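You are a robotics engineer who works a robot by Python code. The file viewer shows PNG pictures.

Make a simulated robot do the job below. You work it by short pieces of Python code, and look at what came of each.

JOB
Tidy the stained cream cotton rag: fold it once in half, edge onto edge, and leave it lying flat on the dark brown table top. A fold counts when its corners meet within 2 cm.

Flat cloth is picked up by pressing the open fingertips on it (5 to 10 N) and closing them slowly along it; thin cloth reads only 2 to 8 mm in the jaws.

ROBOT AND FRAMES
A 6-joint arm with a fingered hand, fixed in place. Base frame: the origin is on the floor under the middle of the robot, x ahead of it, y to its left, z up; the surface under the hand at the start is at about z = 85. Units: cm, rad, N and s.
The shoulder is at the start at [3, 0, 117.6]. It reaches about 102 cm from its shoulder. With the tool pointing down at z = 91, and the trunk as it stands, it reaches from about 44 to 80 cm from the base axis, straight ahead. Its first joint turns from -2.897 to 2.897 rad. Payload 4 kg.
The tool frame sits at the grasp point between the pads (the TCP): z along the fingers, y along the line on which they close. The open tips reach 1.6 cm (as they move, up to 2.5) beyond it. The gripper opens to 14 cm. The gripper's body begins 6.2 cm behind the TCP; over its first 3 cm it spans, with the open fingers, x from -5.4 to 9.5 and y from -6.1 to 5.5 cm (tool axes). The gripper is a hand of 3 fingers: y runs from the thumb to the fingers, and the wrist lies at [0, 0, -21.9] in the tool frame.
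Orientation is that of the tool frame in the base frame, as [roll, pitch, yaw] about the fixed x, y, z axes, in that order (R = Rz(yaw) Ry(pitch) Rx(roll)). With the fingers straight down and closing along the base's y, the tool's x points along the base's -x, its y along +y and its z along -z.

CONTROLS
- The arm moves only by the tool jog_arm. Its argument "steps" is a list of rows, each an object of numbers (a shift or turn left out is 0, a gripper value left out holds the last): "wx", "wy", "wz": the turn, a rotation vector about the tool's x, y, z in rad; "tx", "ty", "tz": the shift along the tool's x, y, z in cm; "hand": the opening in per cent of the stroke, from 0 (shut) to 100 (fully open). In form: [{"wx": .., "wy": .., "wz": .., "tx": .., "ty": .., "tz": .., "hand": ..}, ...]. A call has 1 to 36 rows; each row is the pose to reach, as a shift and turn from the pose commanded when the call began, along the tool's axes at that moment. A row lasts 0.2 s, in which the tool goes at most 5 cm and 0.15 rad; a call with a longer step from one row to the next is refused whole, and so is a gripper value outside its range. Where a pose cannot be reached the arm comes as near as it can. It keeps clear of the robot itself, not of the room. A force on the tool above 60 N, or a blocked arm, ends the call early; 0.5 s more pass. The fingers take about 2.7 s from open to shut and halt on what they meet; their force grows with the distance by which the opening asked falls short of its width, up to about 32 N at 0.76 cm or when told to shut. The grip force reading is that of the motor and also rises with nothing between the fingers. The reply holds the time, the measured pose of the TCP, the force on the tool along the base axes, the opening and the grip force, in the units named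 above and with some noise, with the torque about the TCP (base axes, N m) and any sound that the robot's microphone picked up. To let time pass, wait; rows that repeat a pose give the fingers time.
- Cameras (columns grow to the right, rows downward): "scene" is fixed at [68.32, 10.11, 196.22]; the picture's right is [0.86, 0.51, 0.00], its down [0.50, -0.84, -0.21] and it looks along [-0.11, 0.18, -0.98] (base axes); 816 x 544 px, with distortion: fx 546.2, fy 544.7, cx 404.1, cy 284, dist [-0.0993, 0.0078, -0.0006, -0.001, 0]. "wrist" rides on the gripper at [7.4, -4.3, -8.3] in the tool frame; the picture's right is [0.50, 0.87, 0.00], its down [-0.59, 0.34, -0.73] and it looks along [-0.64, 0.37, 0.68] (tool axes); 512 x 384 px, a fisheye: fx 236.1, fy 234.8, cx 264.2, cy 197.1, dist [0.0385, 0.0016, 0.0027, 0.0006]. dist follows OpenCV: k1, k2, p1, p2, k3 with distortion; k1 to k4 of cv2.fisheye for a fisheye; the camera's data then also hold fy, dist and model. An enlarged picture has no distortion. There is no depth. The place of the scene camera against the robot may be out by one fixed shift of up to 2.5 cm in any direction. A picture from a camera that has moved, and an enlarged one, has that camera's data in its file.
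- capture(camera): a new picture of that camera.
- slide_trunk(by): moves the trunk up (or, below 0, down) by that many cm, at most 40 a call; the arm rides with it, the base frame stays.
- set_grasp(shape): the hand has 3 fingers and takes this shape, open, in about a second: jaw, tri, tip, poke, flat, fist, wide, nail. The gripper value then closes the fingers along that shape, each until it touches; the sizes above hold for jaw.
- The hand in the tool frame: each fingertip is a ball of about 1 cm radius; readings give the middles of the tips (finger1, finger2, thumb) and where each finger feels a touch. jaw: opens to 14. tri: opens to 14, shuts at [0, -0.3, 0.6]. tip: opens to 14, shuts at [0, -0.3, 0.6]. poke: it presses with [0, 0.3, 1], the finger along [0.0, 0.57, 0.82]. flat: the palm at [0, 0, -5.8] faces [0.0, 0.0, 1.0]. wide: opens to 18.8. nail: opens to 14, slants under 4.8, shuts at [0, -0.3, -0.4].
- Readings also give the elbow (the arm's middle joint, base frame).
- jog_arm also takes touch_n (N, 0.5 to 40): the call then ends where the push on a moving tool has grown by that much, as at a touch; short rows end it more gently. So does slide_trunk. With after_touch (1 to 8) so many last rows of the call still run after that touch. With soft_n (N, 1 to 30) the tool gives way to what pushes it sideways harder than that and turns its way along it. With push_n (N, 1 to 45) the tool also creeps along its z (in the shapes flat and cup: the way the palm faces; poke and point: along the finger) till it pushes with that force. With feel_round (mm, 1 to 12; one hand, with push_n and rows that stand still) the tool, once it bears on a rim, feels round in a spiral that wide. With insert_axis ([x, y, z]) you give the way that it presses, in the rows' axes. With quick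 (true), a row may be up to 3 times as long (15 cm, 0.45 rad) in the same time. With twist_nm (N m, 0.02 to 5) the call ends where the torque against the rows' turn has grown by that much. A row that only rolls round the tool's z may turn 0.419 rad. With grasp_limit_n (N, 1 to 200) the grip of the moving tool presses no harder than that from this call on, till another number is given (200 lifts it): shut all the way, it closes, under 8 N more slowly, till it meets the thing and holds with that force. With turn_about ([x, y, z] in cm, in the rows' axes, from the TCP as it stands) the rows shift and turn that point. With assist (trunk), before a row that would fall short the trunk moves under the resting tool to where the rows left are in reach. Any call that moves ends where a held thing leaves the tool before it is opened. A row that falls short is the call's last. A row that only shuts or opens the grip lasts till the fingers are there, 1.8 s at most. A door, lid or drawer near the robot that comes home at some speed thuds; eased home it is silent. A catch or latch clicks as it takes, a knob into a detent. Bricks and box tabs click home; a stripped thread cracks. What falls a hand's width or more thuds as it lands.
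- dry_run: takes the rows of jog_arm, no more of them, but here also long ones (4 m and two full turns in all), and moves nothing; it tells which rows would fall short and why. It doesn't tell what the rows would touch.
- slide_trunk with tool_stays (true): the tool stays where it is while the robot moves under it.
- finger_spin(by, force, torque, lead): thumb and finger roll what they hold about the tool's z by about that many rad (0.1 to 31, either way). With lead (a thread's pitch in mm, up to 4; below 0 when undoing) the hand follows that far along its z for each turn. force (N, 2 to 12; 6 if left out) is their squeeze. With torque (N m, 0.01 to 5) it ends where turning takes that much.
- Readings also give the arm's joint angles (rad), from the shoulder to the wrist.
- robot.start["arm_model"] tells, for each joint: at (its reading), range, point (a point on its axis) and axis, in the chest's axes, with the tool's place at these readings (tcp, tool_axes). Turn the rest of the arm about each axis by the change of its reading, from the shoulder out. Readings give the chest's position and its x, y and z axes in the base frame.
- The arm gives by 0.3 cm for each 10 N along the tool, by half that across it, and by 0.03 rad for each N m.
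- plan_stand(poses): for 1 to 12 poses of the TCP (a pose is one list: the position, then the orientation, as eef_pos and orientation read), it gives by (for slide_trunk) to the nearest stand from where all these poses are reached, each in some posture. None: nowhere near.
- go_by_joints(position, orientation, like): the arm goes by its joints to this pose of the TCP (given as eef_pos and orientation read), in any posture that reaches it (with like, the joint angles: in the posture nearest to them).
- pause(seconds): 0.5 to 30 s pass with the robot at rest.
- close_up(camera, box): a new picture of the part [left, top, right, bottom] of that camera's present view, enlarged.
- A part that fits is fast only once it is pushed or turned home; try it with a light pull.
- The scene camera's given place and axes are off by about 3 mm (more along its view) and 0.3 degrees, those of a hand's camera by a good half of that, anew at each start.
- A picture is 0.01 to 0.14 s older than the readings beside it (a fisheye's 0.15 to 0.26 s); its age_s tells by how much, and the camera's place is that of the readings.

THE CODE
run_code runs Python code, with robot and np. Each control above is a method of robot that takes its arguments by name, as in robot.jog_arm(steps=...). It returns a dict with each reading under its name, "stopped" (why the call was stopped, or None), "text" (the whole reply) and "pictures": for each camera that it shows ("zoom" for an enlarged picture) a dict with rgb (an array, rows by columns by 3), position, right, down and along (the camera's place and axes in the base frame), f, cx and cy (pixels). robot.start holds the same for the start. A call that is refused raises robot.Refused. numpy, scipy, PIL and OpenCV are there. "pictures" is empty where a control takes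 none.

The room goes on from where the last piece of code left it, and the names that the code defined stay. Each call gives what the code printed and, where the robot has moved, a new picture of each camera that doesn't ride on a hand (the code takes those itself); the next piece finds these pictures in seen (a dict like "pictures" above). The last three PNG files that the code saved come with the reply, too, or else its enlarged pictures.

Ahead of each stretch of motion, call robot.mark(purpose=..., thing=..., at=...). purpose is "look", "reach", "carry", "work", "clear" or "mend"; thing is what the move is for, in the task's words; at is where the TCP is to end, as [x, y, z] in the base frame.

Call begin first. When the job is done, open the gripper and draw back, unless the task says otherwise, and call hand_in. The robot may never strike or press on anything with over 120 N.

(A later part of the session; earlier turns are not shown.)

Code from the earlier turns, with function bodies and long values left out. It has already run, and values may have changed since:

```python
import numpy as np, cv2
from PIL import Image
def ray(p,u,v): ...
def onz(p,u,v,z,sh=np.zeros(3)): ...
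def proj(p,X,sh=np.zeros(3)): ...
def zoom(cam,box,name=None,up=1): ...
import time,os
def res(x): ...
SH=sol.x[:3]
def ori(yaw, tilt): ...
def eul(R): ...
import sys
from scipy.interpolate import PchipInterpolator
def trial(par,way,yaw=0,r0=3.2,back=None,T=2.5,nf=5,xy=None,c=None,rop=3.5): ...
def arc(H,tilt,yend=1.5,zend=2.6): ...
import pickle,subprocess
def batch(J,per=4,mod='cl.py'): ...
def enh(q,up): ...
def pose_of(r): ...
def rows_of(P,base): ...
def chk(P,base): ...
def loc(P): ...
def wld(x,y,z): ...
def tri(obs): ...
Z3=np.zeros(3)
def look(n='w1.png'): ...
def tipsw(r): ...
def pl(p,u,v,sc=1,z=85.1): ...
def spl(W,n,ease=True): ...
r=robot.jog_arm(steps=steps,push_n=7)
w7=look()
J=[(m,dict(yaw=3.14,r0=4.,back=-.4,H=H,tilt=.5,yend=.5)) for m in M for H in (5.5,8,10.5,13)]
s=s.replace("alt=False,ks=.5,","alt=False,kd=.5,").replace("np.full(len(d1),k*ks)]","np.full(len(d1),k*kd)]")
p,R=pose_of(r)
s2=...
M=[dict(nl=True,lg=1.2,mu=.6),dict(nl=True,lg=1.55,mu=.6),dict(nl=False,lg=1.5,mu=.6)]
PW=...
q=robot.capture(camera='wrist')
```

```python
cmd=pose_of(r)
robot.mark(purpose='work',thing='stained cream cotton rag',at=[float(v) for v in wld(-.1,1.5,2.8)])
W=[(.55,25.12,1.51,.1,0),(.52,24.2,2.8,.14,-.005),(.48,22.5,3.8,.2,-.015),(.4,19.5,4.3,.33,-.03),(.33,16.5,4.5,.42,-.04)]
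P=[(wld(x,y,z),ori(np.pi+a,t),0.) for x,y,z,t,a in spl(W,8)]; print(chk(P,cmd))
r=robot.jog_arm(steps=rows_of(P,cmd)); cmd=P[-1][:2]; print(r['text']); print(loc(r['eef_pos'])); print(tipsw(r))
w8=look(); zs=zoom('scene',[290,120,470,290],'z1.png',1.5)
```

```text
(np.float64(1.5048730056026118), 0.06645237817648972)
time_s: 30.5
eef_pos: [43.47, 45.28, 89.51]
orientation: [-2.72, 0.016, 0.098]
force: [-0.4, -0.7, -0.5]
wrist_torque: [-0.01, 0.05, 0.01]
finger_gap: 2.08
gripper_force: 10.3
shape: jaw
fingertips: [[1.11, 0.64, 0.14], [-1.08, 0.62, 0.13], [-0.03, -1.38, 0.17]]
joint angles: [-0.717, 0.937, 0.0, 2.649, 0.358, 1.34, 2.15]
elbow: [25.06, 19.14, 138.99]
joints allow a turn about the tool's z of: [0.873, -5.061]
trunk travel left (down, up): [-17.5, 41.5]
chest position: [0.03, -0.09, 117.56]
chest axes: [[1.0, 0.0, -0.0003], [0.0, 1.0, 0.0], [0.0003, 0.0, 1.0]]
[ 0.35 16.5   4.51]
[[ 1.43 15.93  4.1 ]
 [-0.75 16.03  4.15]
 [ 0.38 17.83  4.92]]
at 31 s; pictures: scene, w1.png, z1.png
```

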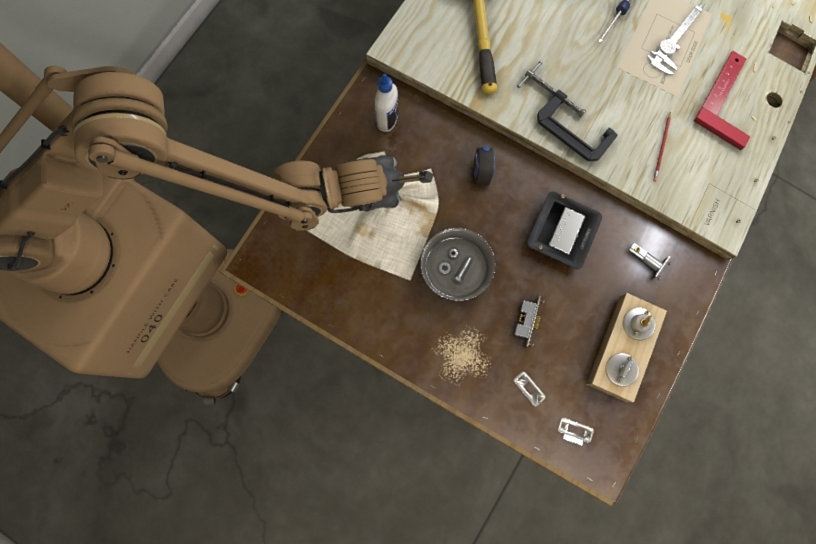

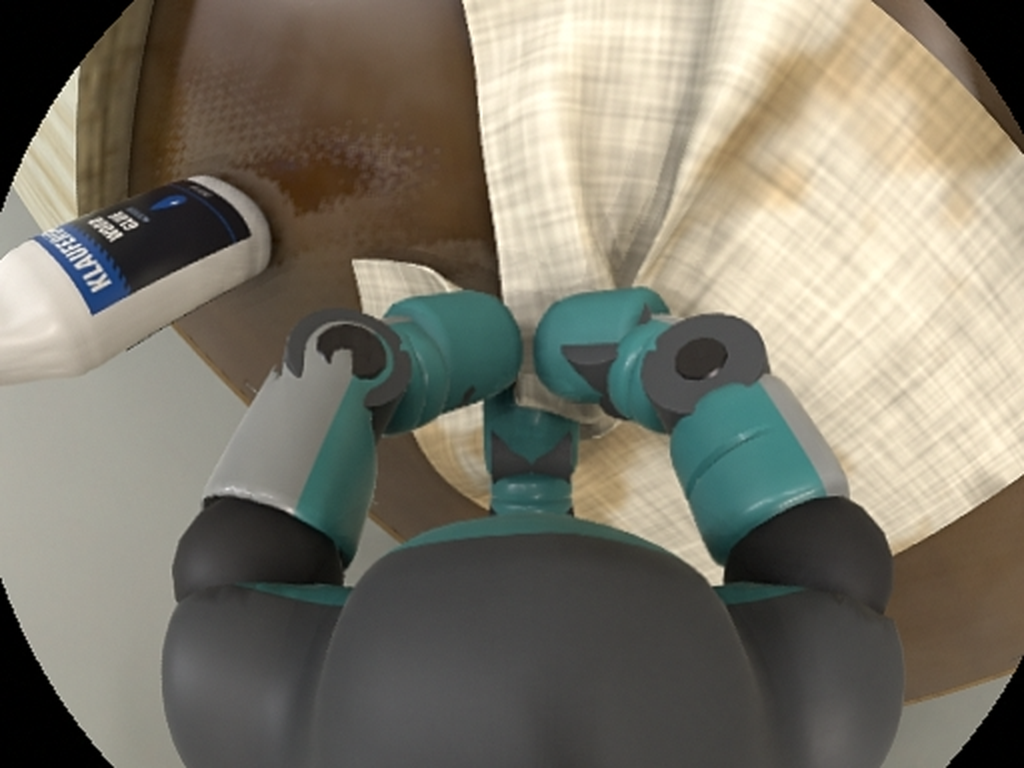

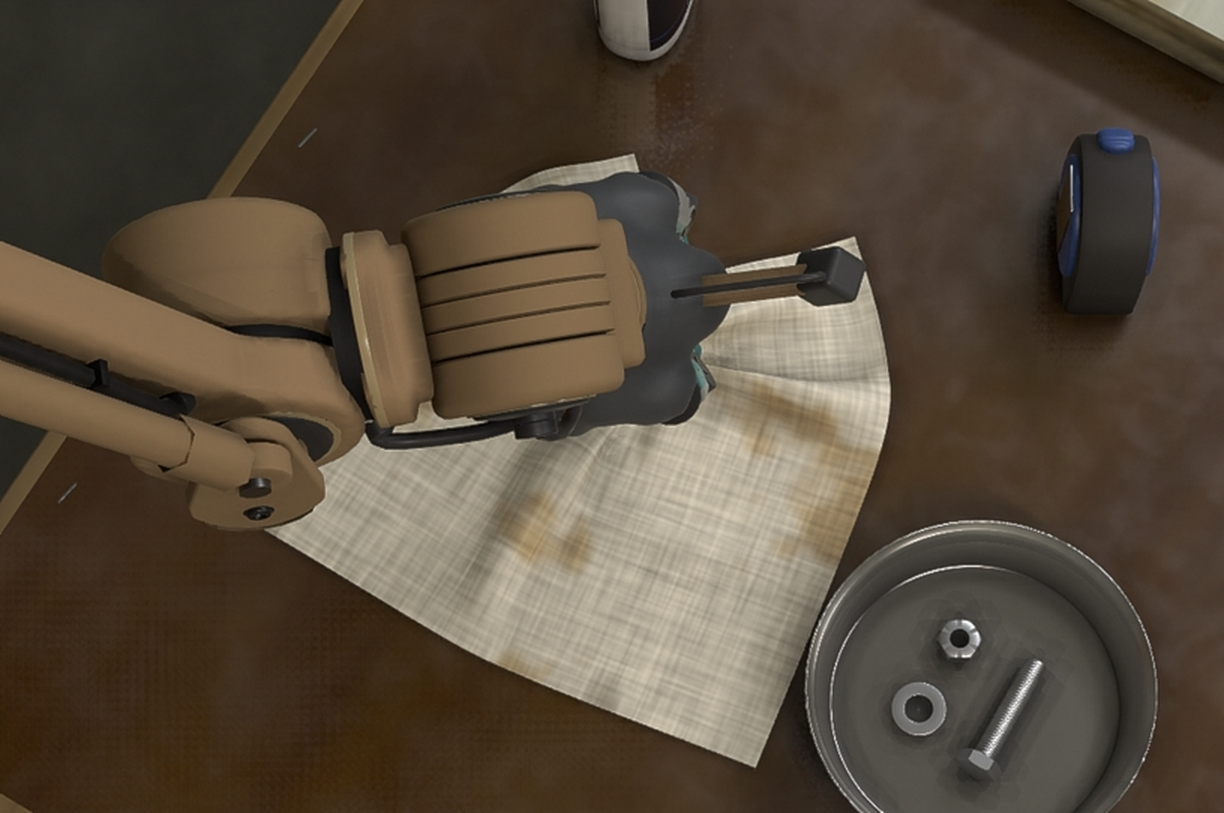

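```python
print('C,D,B',[pl(zs,u,v,1.5) for u,v in ((855,237),(634,154),(756,767))])
X,e=tri([(w8,(353/2,260/2),Z3),(zs,(634/1.5,154/1.5),SH)]); print('D',loc(X),e)
print('right edge',[pl(zs,u,v,1.5)[:2] for u,v in ((880,325),(890,390),(880,455),(840,560))])
print('bottom',[pl(zs,u,v,1.5)[:2] for u,v in ((265,530),(400,612),(490,662),(620,712))])
zq=zoom('wrist',[200,0,480,200],'z2.png',2)
s=open('cl2.py').read()
s=s.replace("def job(a):",'''def move(c,W,T,nf,ims,yaw=np.pi,ease=False):
    W=np.array(W,float);s=np.r_[0,np.cumsum(np.linalg.norm(np.diff(W*[1,1,1,4],axis=0),axis=1))];I=PchipInterpolator(s/s[-1],W)
    for k in range(nf):
        def pose(f):
            g=(k+f)/nf;w=I(g*g*(3-2*g) if ease else g);return w[:3],Rt(yaw,w[3])
        c.run(T/nf,pose,lambda f:fing(c.r),muf=.6)
        if ims is not None: snap(c,ims)
def stage1(par):
    fn='s1_'+hashlib.md5(str(par).encode()).hexdigest()[:8]
    if os.path.exists(fn): return pickle.load(open(fn,'rb'))
    c,p=start(par);W=[(0,p[1],p[2],.1),(0,24.0,2.6,.14),(0,22.3,3.6,.2),(0,19.3,4.1,.33),(0,16.3,4.3,.42)]
    move(c,W,1.6,1,None);c.run(.3,lambda f:(np.array(W[-1][:3]),Rt(np.pi,.42)),lambda f:fing(c.r),muf=.6)
    pickle.dump((c,W[-1]),open(fn+str(os.getpid()),'wb'));os.replace(fn+str(os.getpid()),fn);return c,W[-1]
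def job(a):
    par,o=a
    if o.get('cal'):
        c,w=stage1(par);im=c.draw(W=400,sc=12);cv2.putText(im,str(par),(3,14),0,.42,(255,255,0),1)
        return np.r_[c.x[c.I[0,-1]],c.x[c.I[-1,-1]]],im,0
    return job0(a)
def job0(a):''')
s=s.replace("j=u*(r+1.6+.9*curl)+Z*(-1.7+.7*curl)","j=u*(r+1.8+1.0*curl)+Z*(-2.2+.5*curl)")
open('cl2.py','w').write(s)
def batch2(J,cols=4,name='sim0.png'):
    if os.path.exists('j.pk.out'): os.remove('j.pk.out')
    pickle.dump(J,open('j.pk','wb')); t=time.time()
    o=subprocess.run([sys.executable,'cl2.py','j.pk'],capture_output=True,text=True,env=dict(os.environ,OMP_NUM_THREADS='1',OPENBLAS_NUM_THREADS='1')); print(o.stderr[-1200:],round(time.time()-t))
    R=pickle.load(open('j.pk.out','rb'))
    for k,(j,q) in enumerate(zip(J,R)): print(k,j[0],np.array(q[0]))
    Image.fromarray(np.vstack([np.hstack([q[1] for q in R[k:k+cols]]) for k in range(0,len(R),cols)])).save(name); return R
M=[dict(nl=nl,lg=lg,mu=mu,kd=kd) for kd,mu in ((.5,.5),(.1,.5),(.1,1.)) for nl,lg in ((True,.7),(True,1.0),(False,1.0),(True,1.3))]
RR=batch2([(m,dict(cal=1)) for m in M])
```

```text
C,D,B [array([ 7.46, 25.32,  0.1 ]), array([-3.63, 25.12,  0.1 ]), array([13.01,  0.32,  0.1 ])]
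D [-3.74 25.14 -0.28] [1.66058575844528, 1.9278399562729258]
right edge [array([10.18, 21.76]), array([11.8 , 19.01]), array([12.56, 15.94]), array([12.79, 10.62])]
bottom [array([-11.72,   1.76]), array([-4.5 ,  0.64]), array([0.18, 0.1 ]), array([6.45, 0.26])]
 135
0 {'nl': True, 'lg': 0.7, 'mu': 0.5, 'kd': 0.5} [-8.38 18.08  1.71  4.94 23.98 -0.  ]
1 {'nl': True, 'lg': 1.0, 'mu': 0.5, 'kd': 0.5} [-9.11 12.27  0.26  9.29 18.72  1.13]
2 {'nl': False, 'lg': 1.0, 'mu': 0.5, 'kd': 0.5} [-5.96 24.97  0.86  5.64 24.59  0.34]
3 {'nl': True, 'lg': 1.3, 'mu': 0.5, 'kd': 0.5} [-9.73 20.23  0.94  6.7  22.41  0.  ]
4 {'nl': True, 'lg': 0.7, 'mu': 0.5, 'kd': 0.1} [-5.19 24.52  0.    7.42 24.82  0.  ]
5 {'nl': True, 'lg': 1.0, 'mu': 0.5, 'kd': 0.1} [-6.04 23.89  0.    6.69 23.69  0.  ]
6 {'nl': False, 'lg': 1.0, 'mu': 0.5, 'kd': 0.1} [-5.81 24.41  0.    5.7  24.41  0.  ]
7 {'nl': True, 'lg': 1.3, 'mu': 0.5, 'kd': 0.1} [-6.33 23.18  0.    6.28 23.13  0.  ]
8 {'nl': True, 'lg': 0.7, 'mu': 1.0, 'kd': 0.1} [-7.8  22.7   0.46  7.35 22.05  0.  ]
9 {'nl': True, 'lg': 1.0, 'mu': 1.0, 'kd': 0.1} [-4.94 22.94  0.    6.1  23.23  0.  ]
10 {'nl': False, 'lg': 1.0, 'mu': 1.0, 'kd': 0.1} [-4.93 23.1   0.    5.9  22.92  0.  ]
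11 {'nl': True, 'lg': 1.3, 'mu': 1.0, 'kd': 0.1} [-7.18 23.02  0.    7.18 23.02  0.  ]
at 31 s; pictures: z2.png, sim0.png
```

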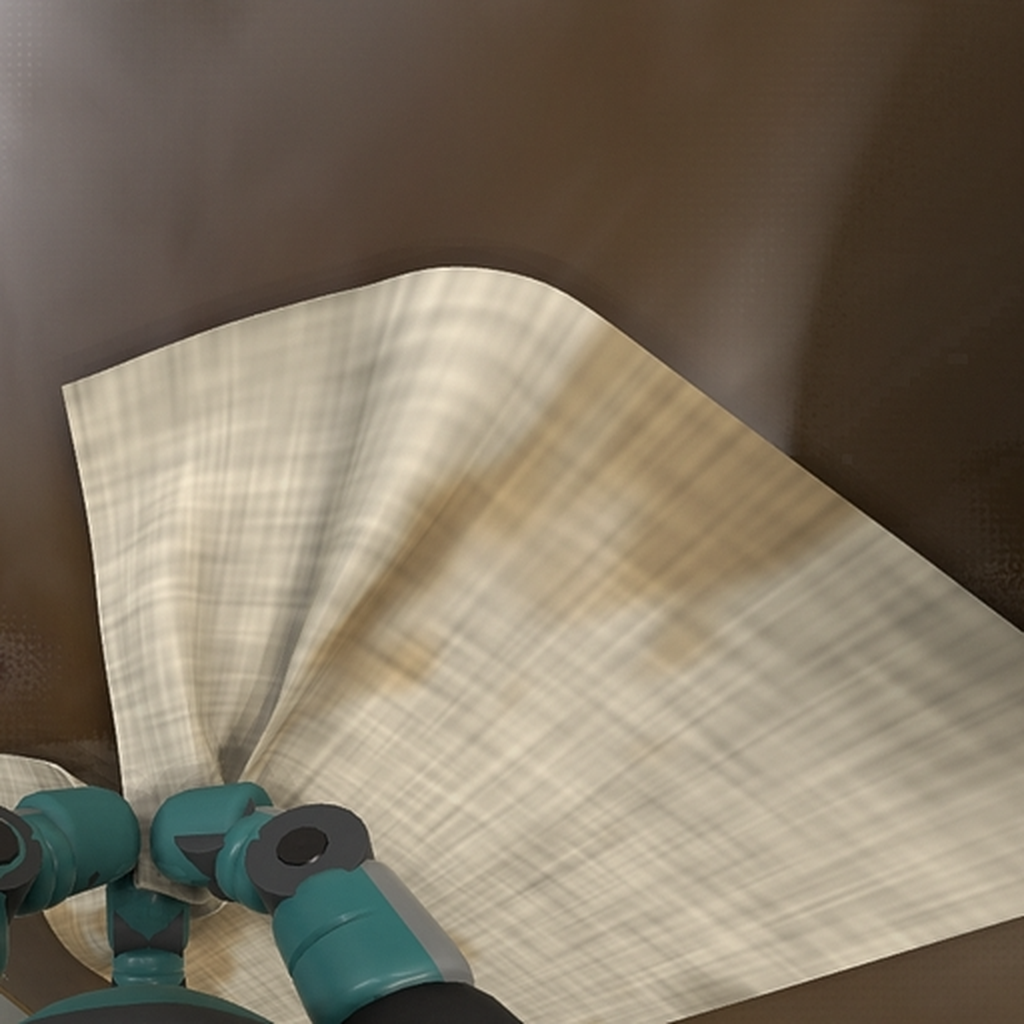

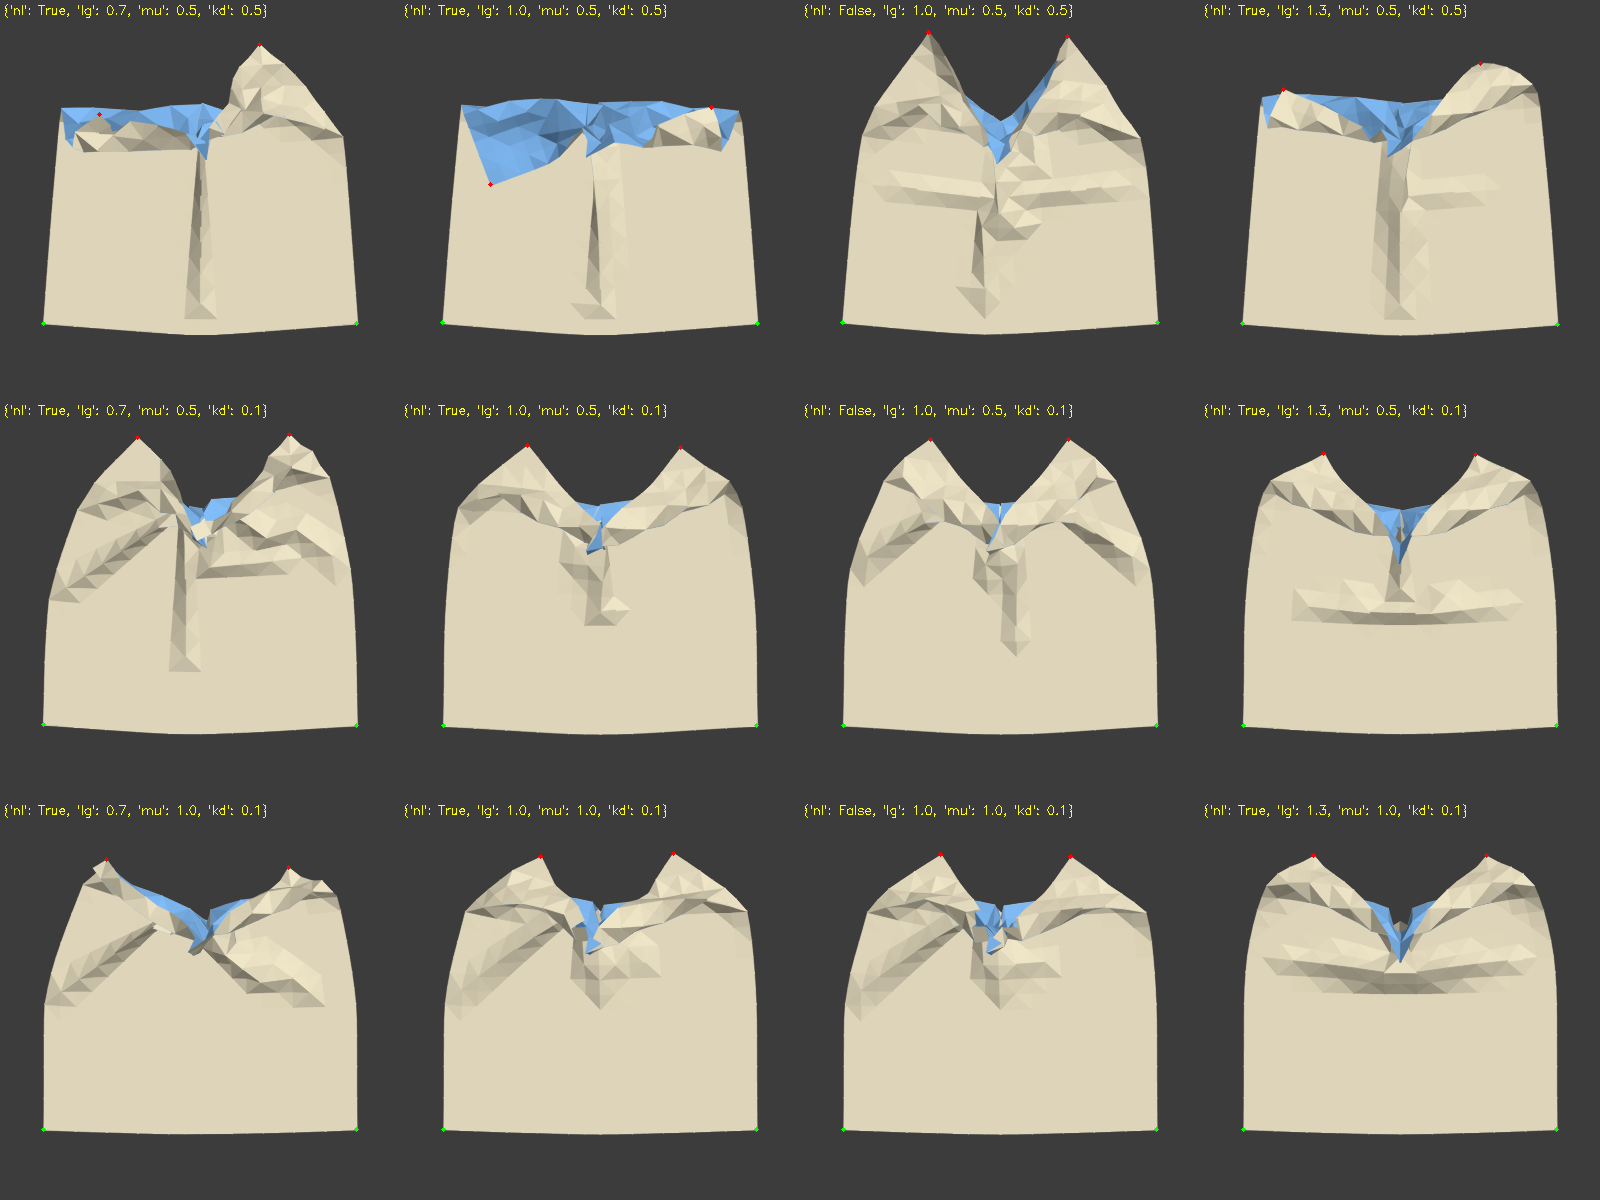

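```python
M=[dict(N=25,nl=True,lg=lg,mu=mu,kd=kd) for kd,mu in ((.2,.25),(.2,.45)) for lg in (.8,1.05,1.3,1.6)]
RR=batch2([(m,dict(cal=1)) for m in M])
```

```text
113
0 {'N': 25, 'nl': True, 'lg': 0.8, 'mu': 0.25, 'kd': 0.2} [-5.84 24.15  0.    6.21 24.39  0.  ]
1 {'N': 25, 'nl': True, 'lg': 1.05, 'mu': 0.25, 'kd': 0.2} [-10.25  15.36   0.29  10.32  15.38   0.29]
2 {'N': 25, 'nl': True, 'lg': 1.3, 'mu': 0.25, 'kd': 0.2} [-9.34 13.89  0.29  9.41 14.01  0.29]
3 {'N': 25, 'nl': True, 'lg': 1.6, 'mu': 0.25, 'kd': 0.2} [-6.15 24.44 -0.    6.52 24.61  0.67]
4 {'N': 25, 'nl': True, 'lg': 0.8, 'mu': 0.45, 'kd': 0.2} [-6.93 24.14  0.    7.55 22.58  0.  ]
5 {'N': 25, 'nl': True, 'lg': 1.05, 'mu': 0.45, 'kd': 0.2} [-6.23 23.37  0.    6.24 23.48  0.  ]
6 {'N': 25, 'nl': True, 'lg': 1.3, 'mu': 0.45, 'kd': 0.2} [-6.49 23.71  0.    6.5  23.68  0.  ]
7 {'N': 25, 'nl': True, 'lg': 1.6, 'mu': 0.45, 'kd': 0.2} [-9.92 14.61  0.38  9.79 14.44  0.44]
at 31 s; pictures: sim0.png
```

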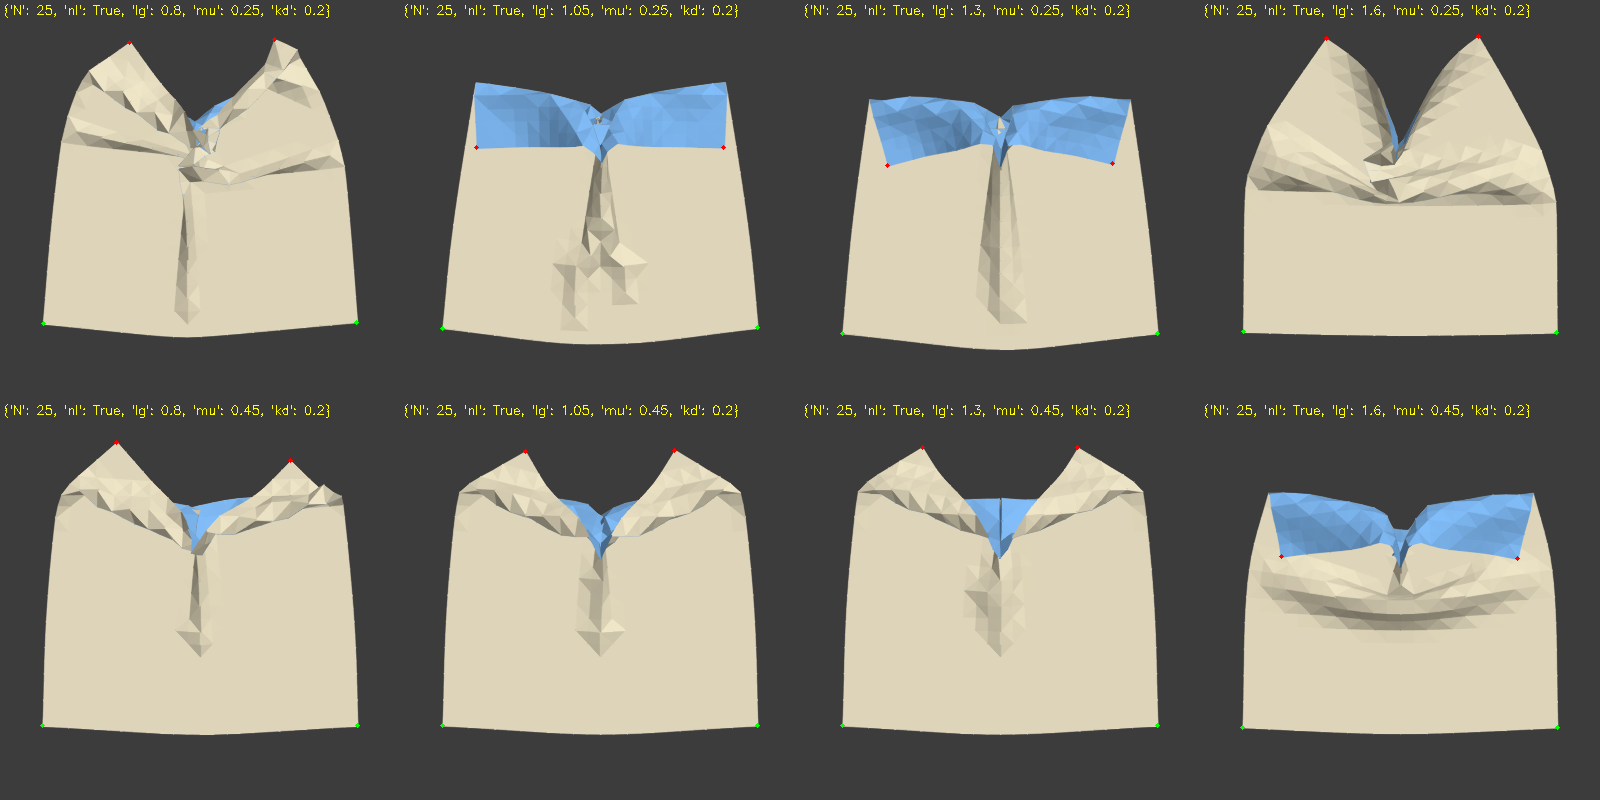

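```python
def densify(pts,n=400):
    pts=np.array(pts,float); s=np.r_[0,np.cumsum(np.linalg.norm(np.diff(pts,axis=0),axis=1))]; return PchipInterpolator(s,pts)(np.linspace(0,s[-1],n))
sc_edge=densify(np.array([(855,237),(866,275),(880,325),(888,360),(890,390),(887,425),(880,455),(862,505),(840,560),(800,660),(756,767)])/1.5)
out=[]
for u,v in ((63,386),(150,347),(250,313),(340,291),(400,274),(450,267),(500,271),(550,286),(610,320),(700,389),(800,465),(900,540)):
    d=ray(zq,u/2,v/2); o=zq['position']; zz_=np.linspace(84.6,90,200); X=o+np.outer((zz_-o[2])/d[2],d); pr=proj(zs,X,SH)
    dd=np.linalg.norm(pr[:,None]-sc_edge[None],axis=2).min(1); k=dd.argmin(); out.append(np.r_[loc(X[k]),dd[k]])
print(np.array(out)); EDGE=np.array(out)[:,:3]
s=open('cl2.py').read()
s=s.replace("sel=np.argsort(np.linalg.norm(P-[0,.67,.1],axis=1))[:4]","sel=np.where(np.linalg.norm((P-[0,.6,0])*[1,.9,1],axis=1)<1.15)[0]").replace("'st_'","'st2_'").replace("'s1_'","'s12_'").replace("P[sel],2e5)","P[sel],3e5)")
s=s.replace("im=c.draw(W=400,sc=12);","im=np.vstack([c.draw(W=400,sc=12)[:370],c.draw(90,12,W=400,sc=12)[130:260]]);")
open('cl2.py','w').write(s)
s=open('cl.py').read()
s=s.replace("A=s.att[0];F+=A.T@((tgt-A@s.x)*s.att[2]-100*(A@s.v))","A=s.att[0];F+=A.T@((tgt-A@s.x)*s.att[2]-60*(A@s.v))")
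open('cl.py','w').write(s)
M=[dict(N=25,nl=True,lg=lg,mu=mu,kd=kd) for kd,mu in ((.25,.3),(.25,.6)) for lg in (.9,1.15,1.4,1.7)]
RR=batch2([(m,dict(cal=1)) for m in M])
```

```text
[[ 7.73 24.87  0.5   0.18]
 [ 9.13 22.96  0.77  0.13]
 [10.4  21.31  0.52  0.24]
 [11.34 19.93  0.31  0.05]
 [11.74 18.98  0.85  0.26]
 [12.01 18.25  1.12  0.32]
 [12.27 17.51  1.12  0.2 ]
 [12.47 16.7   1.04  0.16]
 [12.64 15.57  0.85  0.11]
 [12.74 13.64  0.66  0.06]
 [12.79 11.48  0.63  0.19]
 [12.87  9.27  0.55  0.26]]
 102
0 {'N': 25, 'nl': True, 'lg': 0.9, 'mu': 0.3, 'kd': 0.25} [-7.12 22.25  0.    6.98 22.36  0.  ]
1 {'N': 25, 'nl': True, 'lg': 1.15, 'mu': 0.3, 'kd': 0.25} [-6.28 23.2   0.    6.32 23.15  0.  ]
2 {'N': 25, 'nl': True, 'lg': 1.4, 'mu': 0.3, 'kd': 0.25} [-5.71 23.48  0.    5.66 23.45  0.  ]
3 {'N': 25, 'nl': True, 'lg': 1.7, 'mu': 0.3, 'kd': 0.25} [-7.64 22.81  0.    7.7  22.72  0.  ]
4 {'N': 25, 'nl': True, 'lg': 0.9, 'mu': 0.6, 'kd': 0.25} [-5.29 22.89  0.    6.03 24.17  0.  ]
5 {'N': 25, 'nl': True, 'lg': 1.15, 'mu': 0.6, 'kd': 0.25} [-5.68 23.46  0.    5.68 23.45  0.  ]
6 {'N': 25, 'nl': True, 'lg': 1.4, 'mu': 0.6, 'kd': 0.25} [-6.07 23.44  0.    5.94 23.5   0.  ]
7 {'N': 25, 'nl': True, 'lg': 1.7, 'mu': 0.6, 'kd': 0.25} [-5.84 23.37  0.    5.85 23.38  0.  ]
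at 31 s; pictures: sim0.png
```

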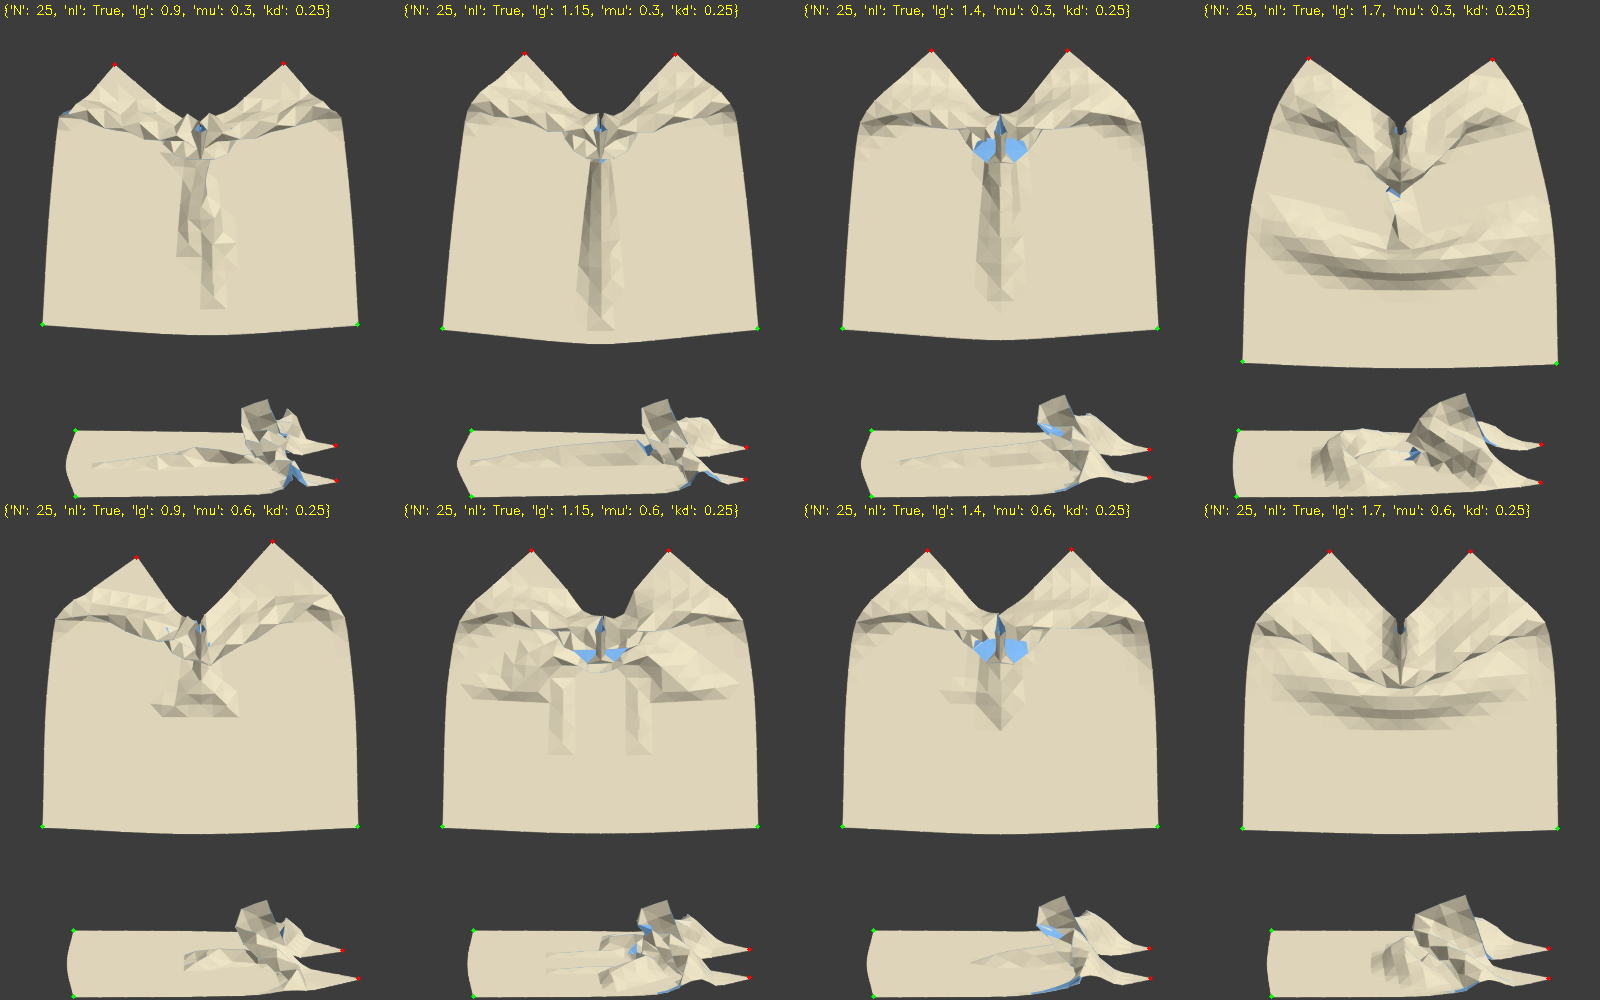

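```python
s=open('cl2.py').read()
s=s.replace("    return job0(a)",'''    c,w=stage1(par);ims=[];W=[w]+[(0,*q) for q in o['W']]
    move(c,W,o.get('T',1.8),4,ims,ease=o.get('ease',False));w=np.array(W[-1]);R=Rt(np.pi,w[3])
    c.run(.4,lambda f:(w[:3],R),lambda f:fing(c.r),muf=.6);snap(c,ims)
    letgo(c,w[:3],R,ims,o.get('away',(0,-4,4)));return fin(c,ims,par,o)
def letgo(c,p,R,ims,away,rop=3.):
    c.att=None;c.run(.4,lambda f:(p,R),lambda f:fing(c.r+(rop-c.r)*f,1-f),muf=.8)
    c.run(.5,lambda f:(p+f*np.array(away),R),lambda f:fing(rop,0),muf=.8);c.run(.5);snap(c,ims)
def fin(c,ims,par,o):
    e=[float(np.linalg.norm(k[:2])) for k in c.corners()];im=np.hstack(ims)[30:200].copy()
    cv2.putText(im,f"{list(par.values())} {o} -> {e[0]:.1f} {e[1]:.1f} {e[2]:.1f} z {c.x[:,2].max():.1f}",(3,12),0,.42,(255,255,0),1)
    return e,im,0''')
open('cl2.py','w').write(s)
MM=[M[0],M[2],M[5]]
OA=[dict(W=[(10,5,.5),(.5,2.8,.55)]),dict(W=[(13,8,.7),(7,7.5,1.),(0,3.6,1.1)]),dict(W=[(13,8,.5),(7,7.5,.55),(0,3,.55)],T=.45,ease=True)]
RR=batch2([(m,o) for o in OA for m in MM],cols=1)
```

```text
169
0 {'N': 25, 'nl': True, 'lg': 0.9, 'mu': 0.3, 'kd': 0.25} [11.44 12.06  1.65]
1 {'N': 25, 'nl': True, 'lg': 1.4, 'mu': 0.3, 'kd': 0.25} [16.26 15.2   3.1 ]
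2 {'N': 25, 'nl': True, 'lg': 1.15, 'mu': 0.6, 'kd': 0.25} [ 9.86 12.27  2.75]
3 {'N': 25, 'nl': True, 'lg': 0.9, 'mu': 0.3, 'kd': 0.25} [18.83 16.96  2.14]
4 {'N': 25, 'nl': True, 'lg': 1.4, 'mu': 0.3, 'kd': 0.25} [14.65 13.62  0.36]
5 {'N': 25, 'nl': True, 'lg': 1.15, 'mu': 0.6, 'kd': 0.25} [16.86 13.72  1.57]
6 {'N': 25, 'nl': True, 'lg': 0.9, 'mu': 0.3, 'kd': 0.25} [14.43 14.94  2.55]
7 {'N': 25, 'nl': True, 'lg': 1.4, 'mu': 0.3, 'kd': 0.25} [2.11 9.34 2.31]
8 {'N': 25, 'nl': True, 'lg': 1.15, 'mu': 0.6, 'kd': 0.25} [13.89 13.94  2.08]
at 31 s; pictures: sim0.png
```

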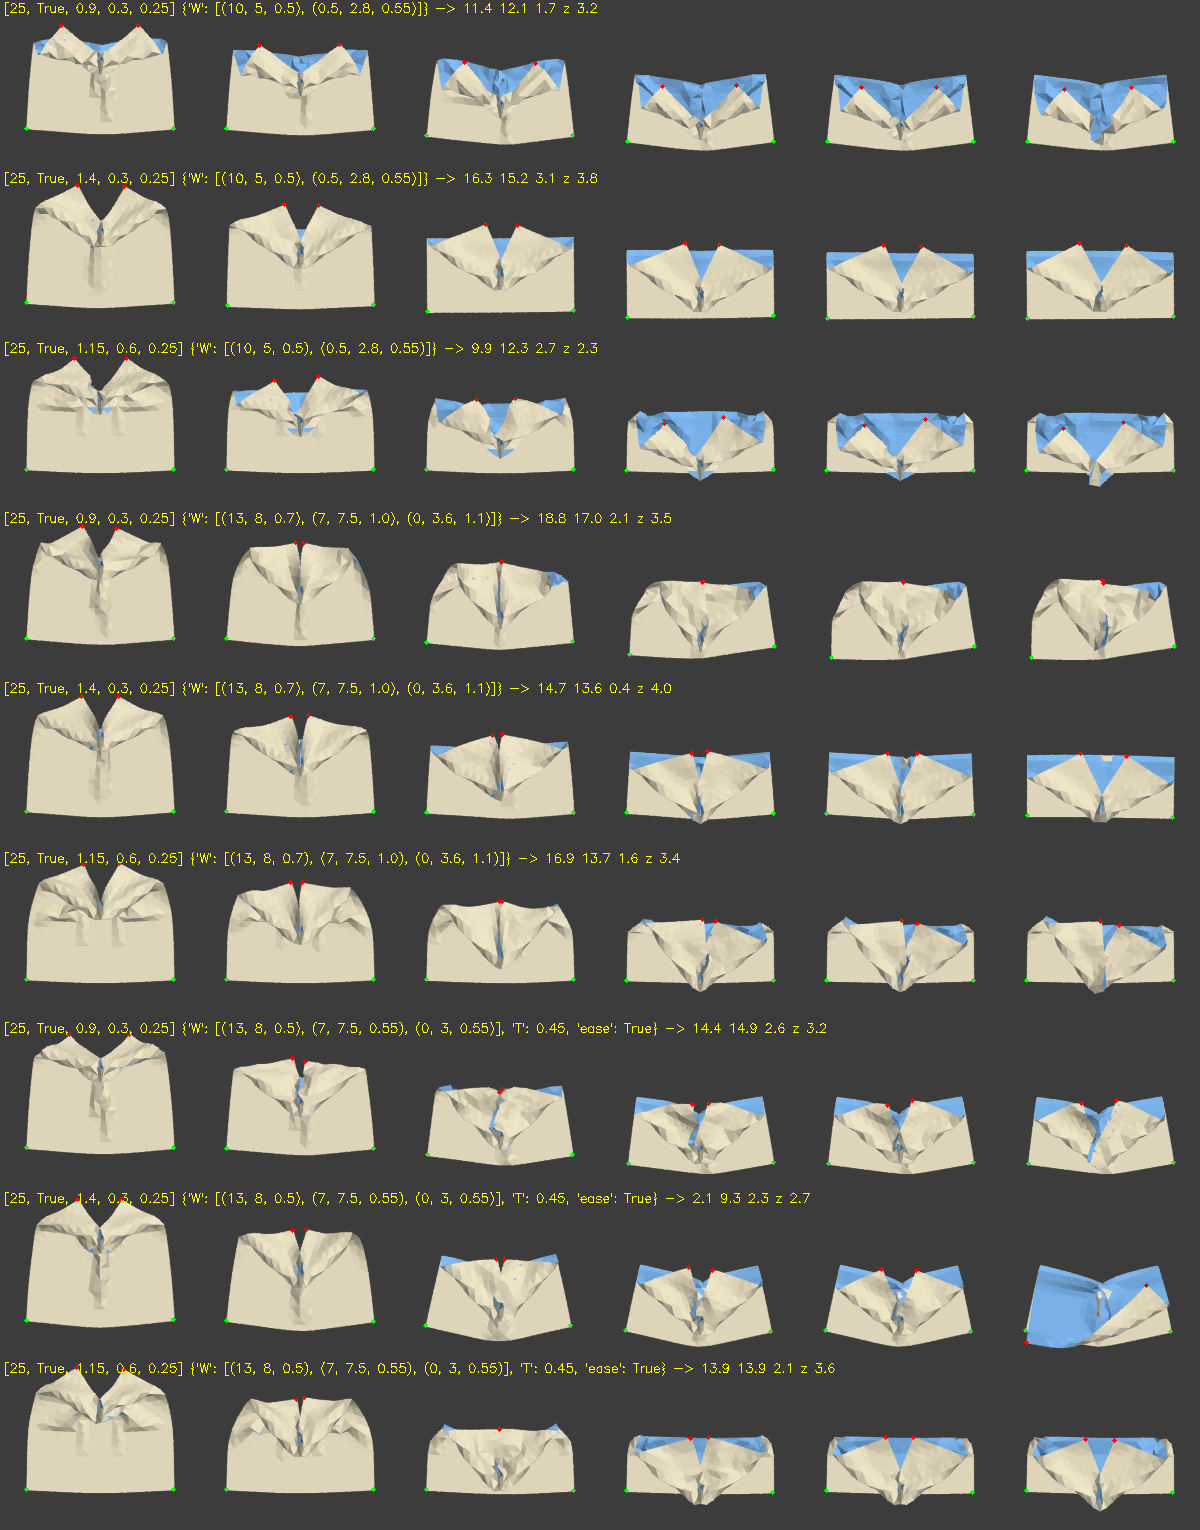

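```python
for nm,x in (('B',9.3),('A',-9.3)):
    print(nm,[(t,robot.plan_stand(poses=[[float(a) for a in list(wld(x,1.5,3.5))+eul(ori(np.pi,t))]])['text']) for t in (0,.3,.5,.7,.9,1.1,1.3)])
s=open('cl.py').read()
s=s.replace("def __init__(s,alt=False,","def __init__(s,hy=0.,alt=False,").replace("s.nl=nl;","s.hy=hy;s.kp=None;s.nl=nl;")
s=s.replace("            if s.G is not None:\n                g=","""            if getattr(s,'hy',0):
                if q%4==0:
                    X=s.x.reshape(s.N,s.N,3);nv=np.cross(np.gradient(X,axis=0),np.gradient(X,axis=1));nv/=np.linalg.norm(nv,axis=2)[...,None]+1e-9
                    nq=np.vstack([nv[1:-1].reshape(-1,3),nv[:,1:-1].reshape(-1,3)])
                kn=((s.Q@s.x)*nq).sum(1);lim=s.hy*s.h**2/2
                s.kp=np.clip(kn if s.kp is None else s.kp,kn-lim,kn+lim);F-=s.QT@(nq*(2*s.kb*(kn-s.kp))[:,None])
            if s.G is not None:
                g=""")
open('cl.py','w').write(s)
s3=r'''
from cl2 import *
def RR(a,yaw,t): return Rot.from_rotvec([0,0,a]).as_matrix()@Rt(yaw,t)
def pinch2(c,m,a,yaw,lean,r0=3.7,r1=1.35):
    R=RR(a,yaw,lean);rr=lambda f:r0+(r1-r0)*f
    def pose(f):
        t=(fing(rr(f),f)[:2]@R.T).mean(0);return np.array([m[0]-t[0],m[1]-t[1],1.-t[2]]),R
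    p,_=pose(0);A=c.bary(fing(r0,0)[:2]@R.T+p);dn=R.T@[0,0,-1.]
    c.att=(A,lambda f:fing(rr(f),f)[:2]+dn,5e5)
    kick=np.exp(-((c.x[:,:2]-m)**2/4).sum(1))[:,None]*[0,0,5000.]
    c.run(.9,pose,lambda f:fing(rr(f),f),extra=lambda f:kick*(f<.3))
    p,_=pose(1);P=(c.S@c.x-p)@R;d=np.linalg.norm(P-[0,.6,0],axis=1);sel=np.argsort(d)[:max(8,(d<1.05).sum())]
    c.att=(c.S[sel].toarray(),P[sel],3e5);c.r=r1;return p
def move2(c,W,yaw,T,nf,ims,muf=.6,r=None,curl=1.):
    W=np.array(W,float);s=np.r_[0,np.cumsum(np.linalg.norm(np.diff(W*[1,1,1,4,4],axis=0),axis=1))];I=PchipInterpolator(s/s[-1],W)
    for k in range(nf):
        def pose(f):
            w=I((k+f)/nf);return w[:3],RR(w[4],yaw,w[3])
        c.run(T/nf,pose,lambda f:fing(r or c.r,curl),muf=muf)
        if ims is not None: snap(c,ims)
    return W[-1,:3],RR(W[-1,4],yaw,W[-1,3])
def corner(c,side,o,ims):
    I=c.I;k=-1 if side>0 else 0;K=c.x[I[k,-1],:2];n=int(round(6/c.h));K2=c.x[I[k-side*n,-1],:2];tg=c.x[I[k,0],:2]
    e=(K2-K)/np.linalg.norm(K2-K);a=np.arctan2(-side*e[1],-side*e[0]);inw=np.array([np.sin(a),-np.cos(a)])
    yaw=o['yaw'];l0=o['l0'];l1=o['l1'] if side>0 else o.get('l2',o['l1']);p=pinch2(c,K+e*4.1+inw*o.get('dep',1.),a,yaw,l0)
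    en=np.array([tg[0]-side*o.get('inx',3.6),tg[1]+o.get('dy',1.),o.get('ze',3.5)]);H=o.get('H',9)
    W=[[*(en[:2]+(p[:2]-en[:2])*(1+np.cos(f*np.pi))/2),p[2]+(en[2]-p[2])*f+(H-2.5)*np.sin(f*np.pi),l0+(l1-l0)*min(1,f*1.2),a*(1-min(1,f*1.2))] for f in np.linspace(0,1,11)]
    p,R=move2(c,W,yaw,2.,3,ims);letgo(c,p,R,ims,o.get('away',(0,-4,3)))
def job(a):
    par,o=a;c=Cloth(**dict(dict(N=21,alt=True,ruck=False,nl=True,kd=.2),**par));c.run(.05);ims=[]
    corner(c,1,o,ims);corner(c,-1,o,ims);return fin(c,ims,par,o)
if __name__=='__main__':
    import sys,multiprocessing as mp
    J=pickle.load(open(sys.argv[1],'rb'))
    with mp.Pool(2) as P: R=P.map(job,J,1)
    pickle.dump(R,open(sys.argv[1]+'.out','wb'))
'''
open('cl3.py','w').write(s3)
def batch2(J,cols=4,name='sim0.png',mod='cl3.py'):
    if os.path.exists('j.pk.out'): os.remove('j.pk.out')
    pickle.dump(J,open('j.pk','wb')); t=time.time()
    o=subprocess.run([sys.executable,mod,'j.pk'],capture_output=True,text=True,env=dict(os.environ,OMP_NUM_THREADS='1',OPENBLAS_NUM_THREADS='1')); print(o.stderr[-1200:],round(time.time()-t))
    R=pickle.load(open('j.pk.out','rb'))
    Image.fromarray(np.vstack([np.hstack([q[1] for q in R[k:k+cols]]) for k in range(0,len(R),cols)])).save(name); return R
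MM=[dict(lg=1.3,mu=.45),dict(lg=.95,mu=.45),dict(lg=1.1,mu=.45,hy=.35)]
OO=[dict(yaw=3.14,l0=.05,l1=.5),dict(yaw=3.14,l0=.05,l1=1.1),dict(yaw=0,l0=-.55,l1=1.,ze=4.2)]
RR=batch2([(m,o) for o in OO for m in MM],cols=1)
```

```text
B [(0, 'by: 0.0'), (0.3, 'by: 0.0'), (0.5, 'by: 0.0'), (0.7, 'by: 0.0'), (0.9, 'by: 0.0'), (1.1, 'by: 0.0'), (1.3, 'by: 0.0')]
A [(0, 'by: 0.0'), (0.3, 'by: -10.0'), (0.5, 'by: -10.0'), (0.7, 'by: -10.0'), (0.9, 'by: None'), (1.1, 'by: None'), (1.3, 'by: None')]
 334
at 31 s; pictures: scene, sim0.png
```

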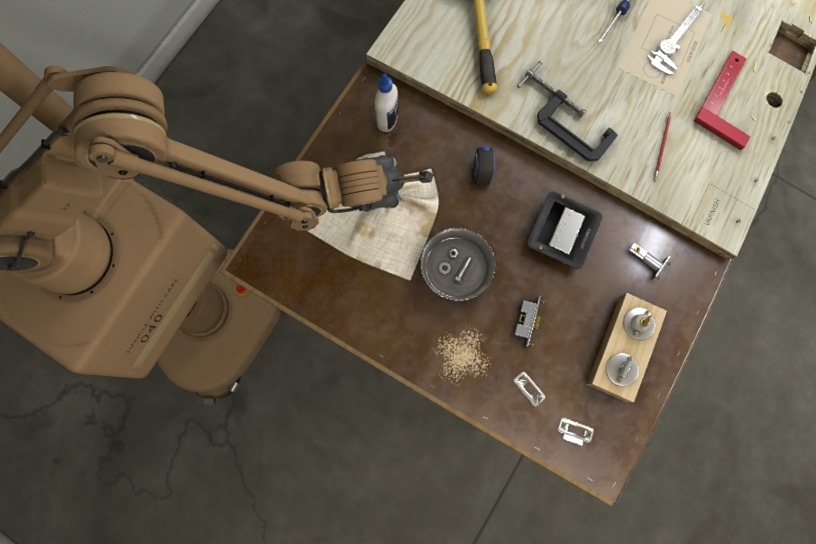

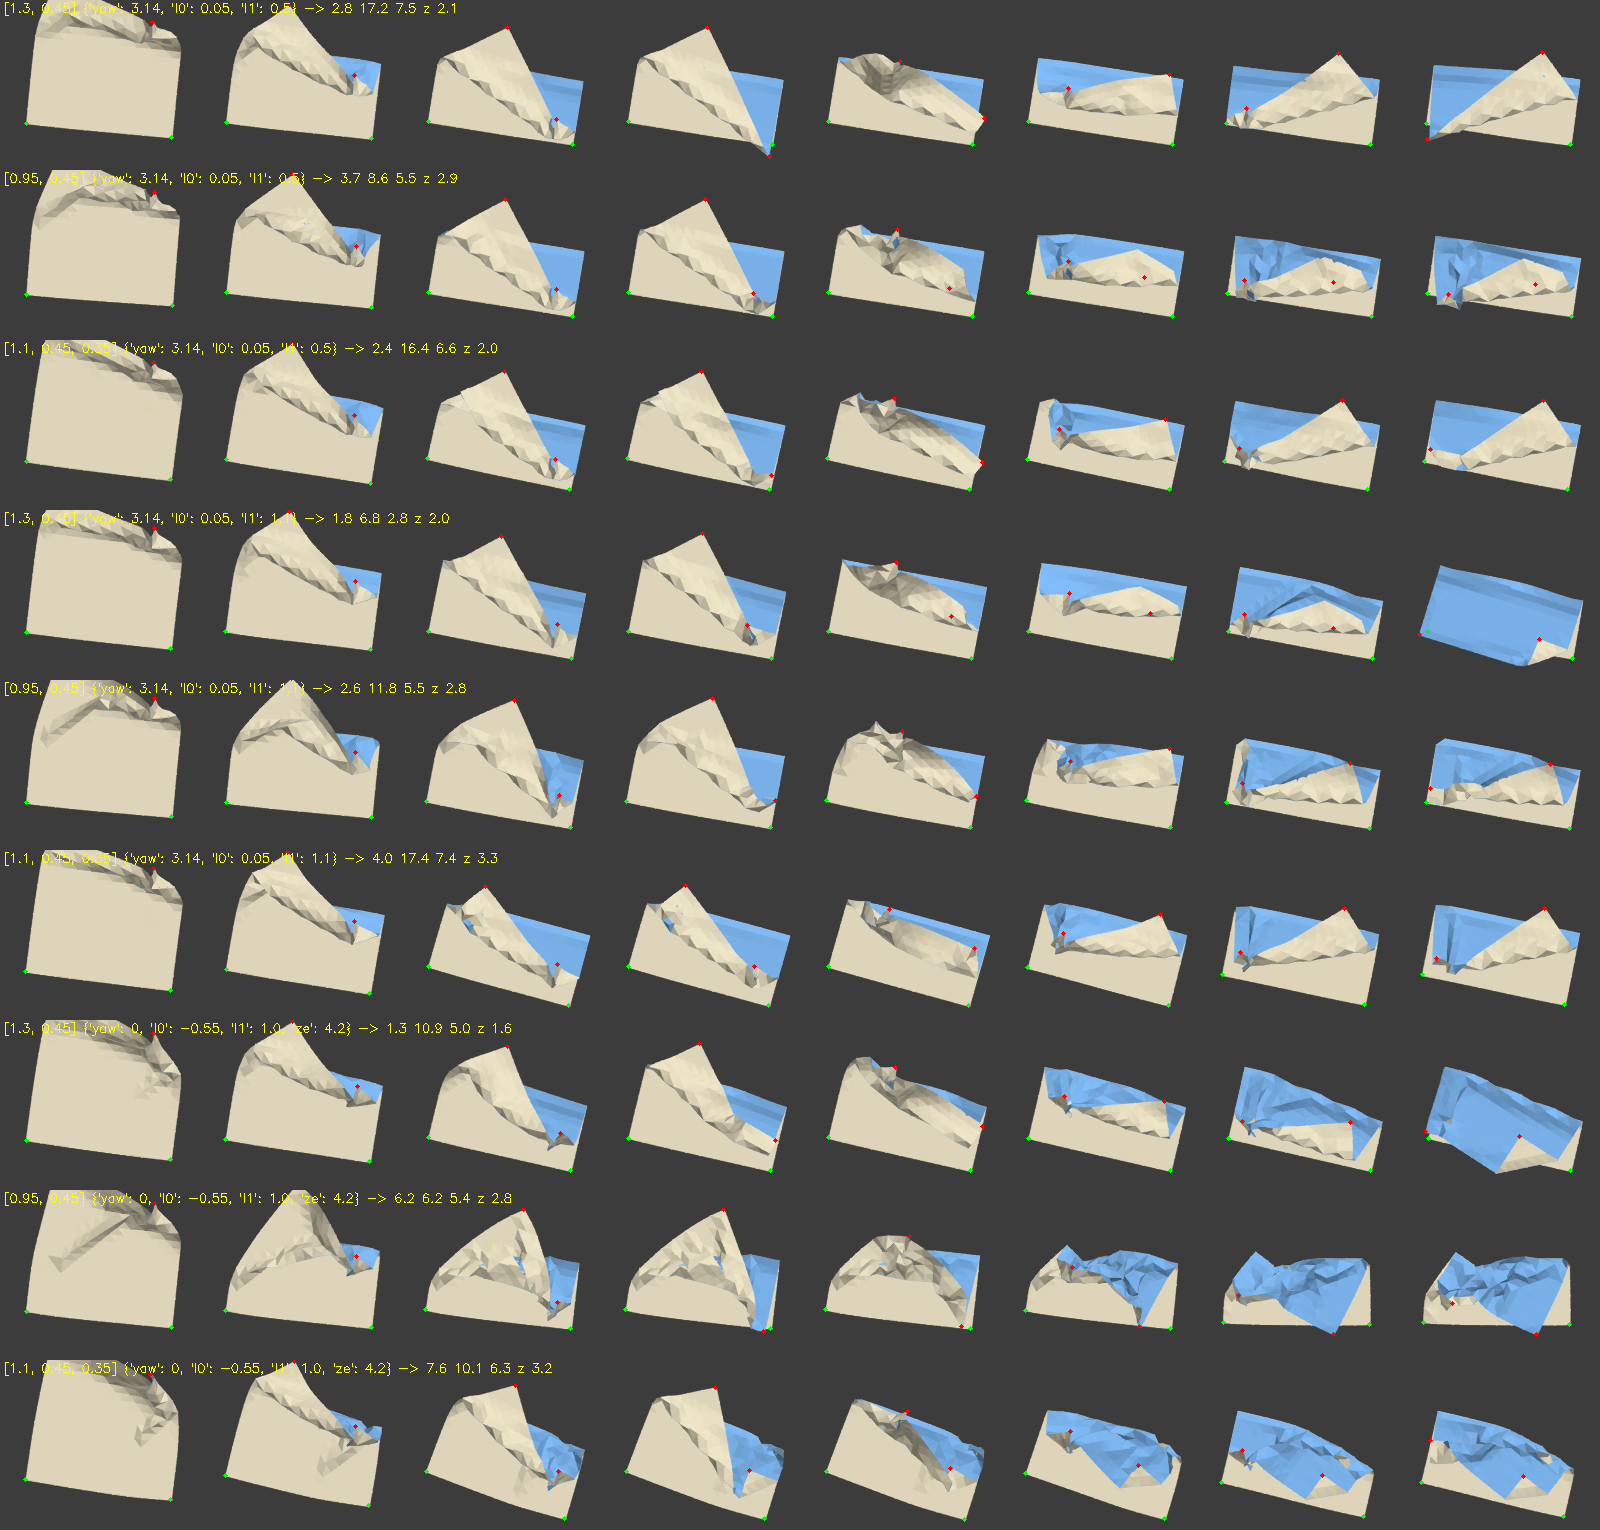

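```python
s4=r'''
from cl3 import *
def job(a):
    par,o=a;par=dict(dict(N=21,nl=True,kd=.2),**par);c,p=start(par);ims=[]
    W=[(0,p[1],p[2],.1,0)]+[(0,*q,0) for q in o['W']]
    p,R=move2(c,W,np.pi,o.get('T',2.6),7,ims);letgo(c,p,R,ims,o.get('away',(0,-4,3)));return fin(c,ims,par,o)
if __name__=='__main__':
    import sys,multiprocessing as mp
    J=pickle.load(open(sys.argv[1],'rb'))
    with mp.Pool(2) as P: R=P.map(job,J,1)
    pickle.dump(R,open(sys.argv[1]+'.out','wb'))
'''
open('cl4.py','w').write(s4)
OO=[dict(W=[(24,3.2,.7),(22.5,3.6,1.15),(17,3.8,1.15),(8,4,1.1),(0,3.6,1.1)]),
    dict(W=[(24,3.5,.7),(22.5,4.8,1.45),(17,4.8,1.45),(8,4.6,1.3),(0,3.6,1.1)]),
    dict(W=[(24,4.5,.7),(22,6,1.6),(17,6,1.6),(8,5,1.3),(0,3.6,1.1)])]
RR=batch2([(m,o) for o in OO for m in MM],cols=1,mod='cl4.py')
```

```text
137
at 31 s; pictures: sim0.png
```

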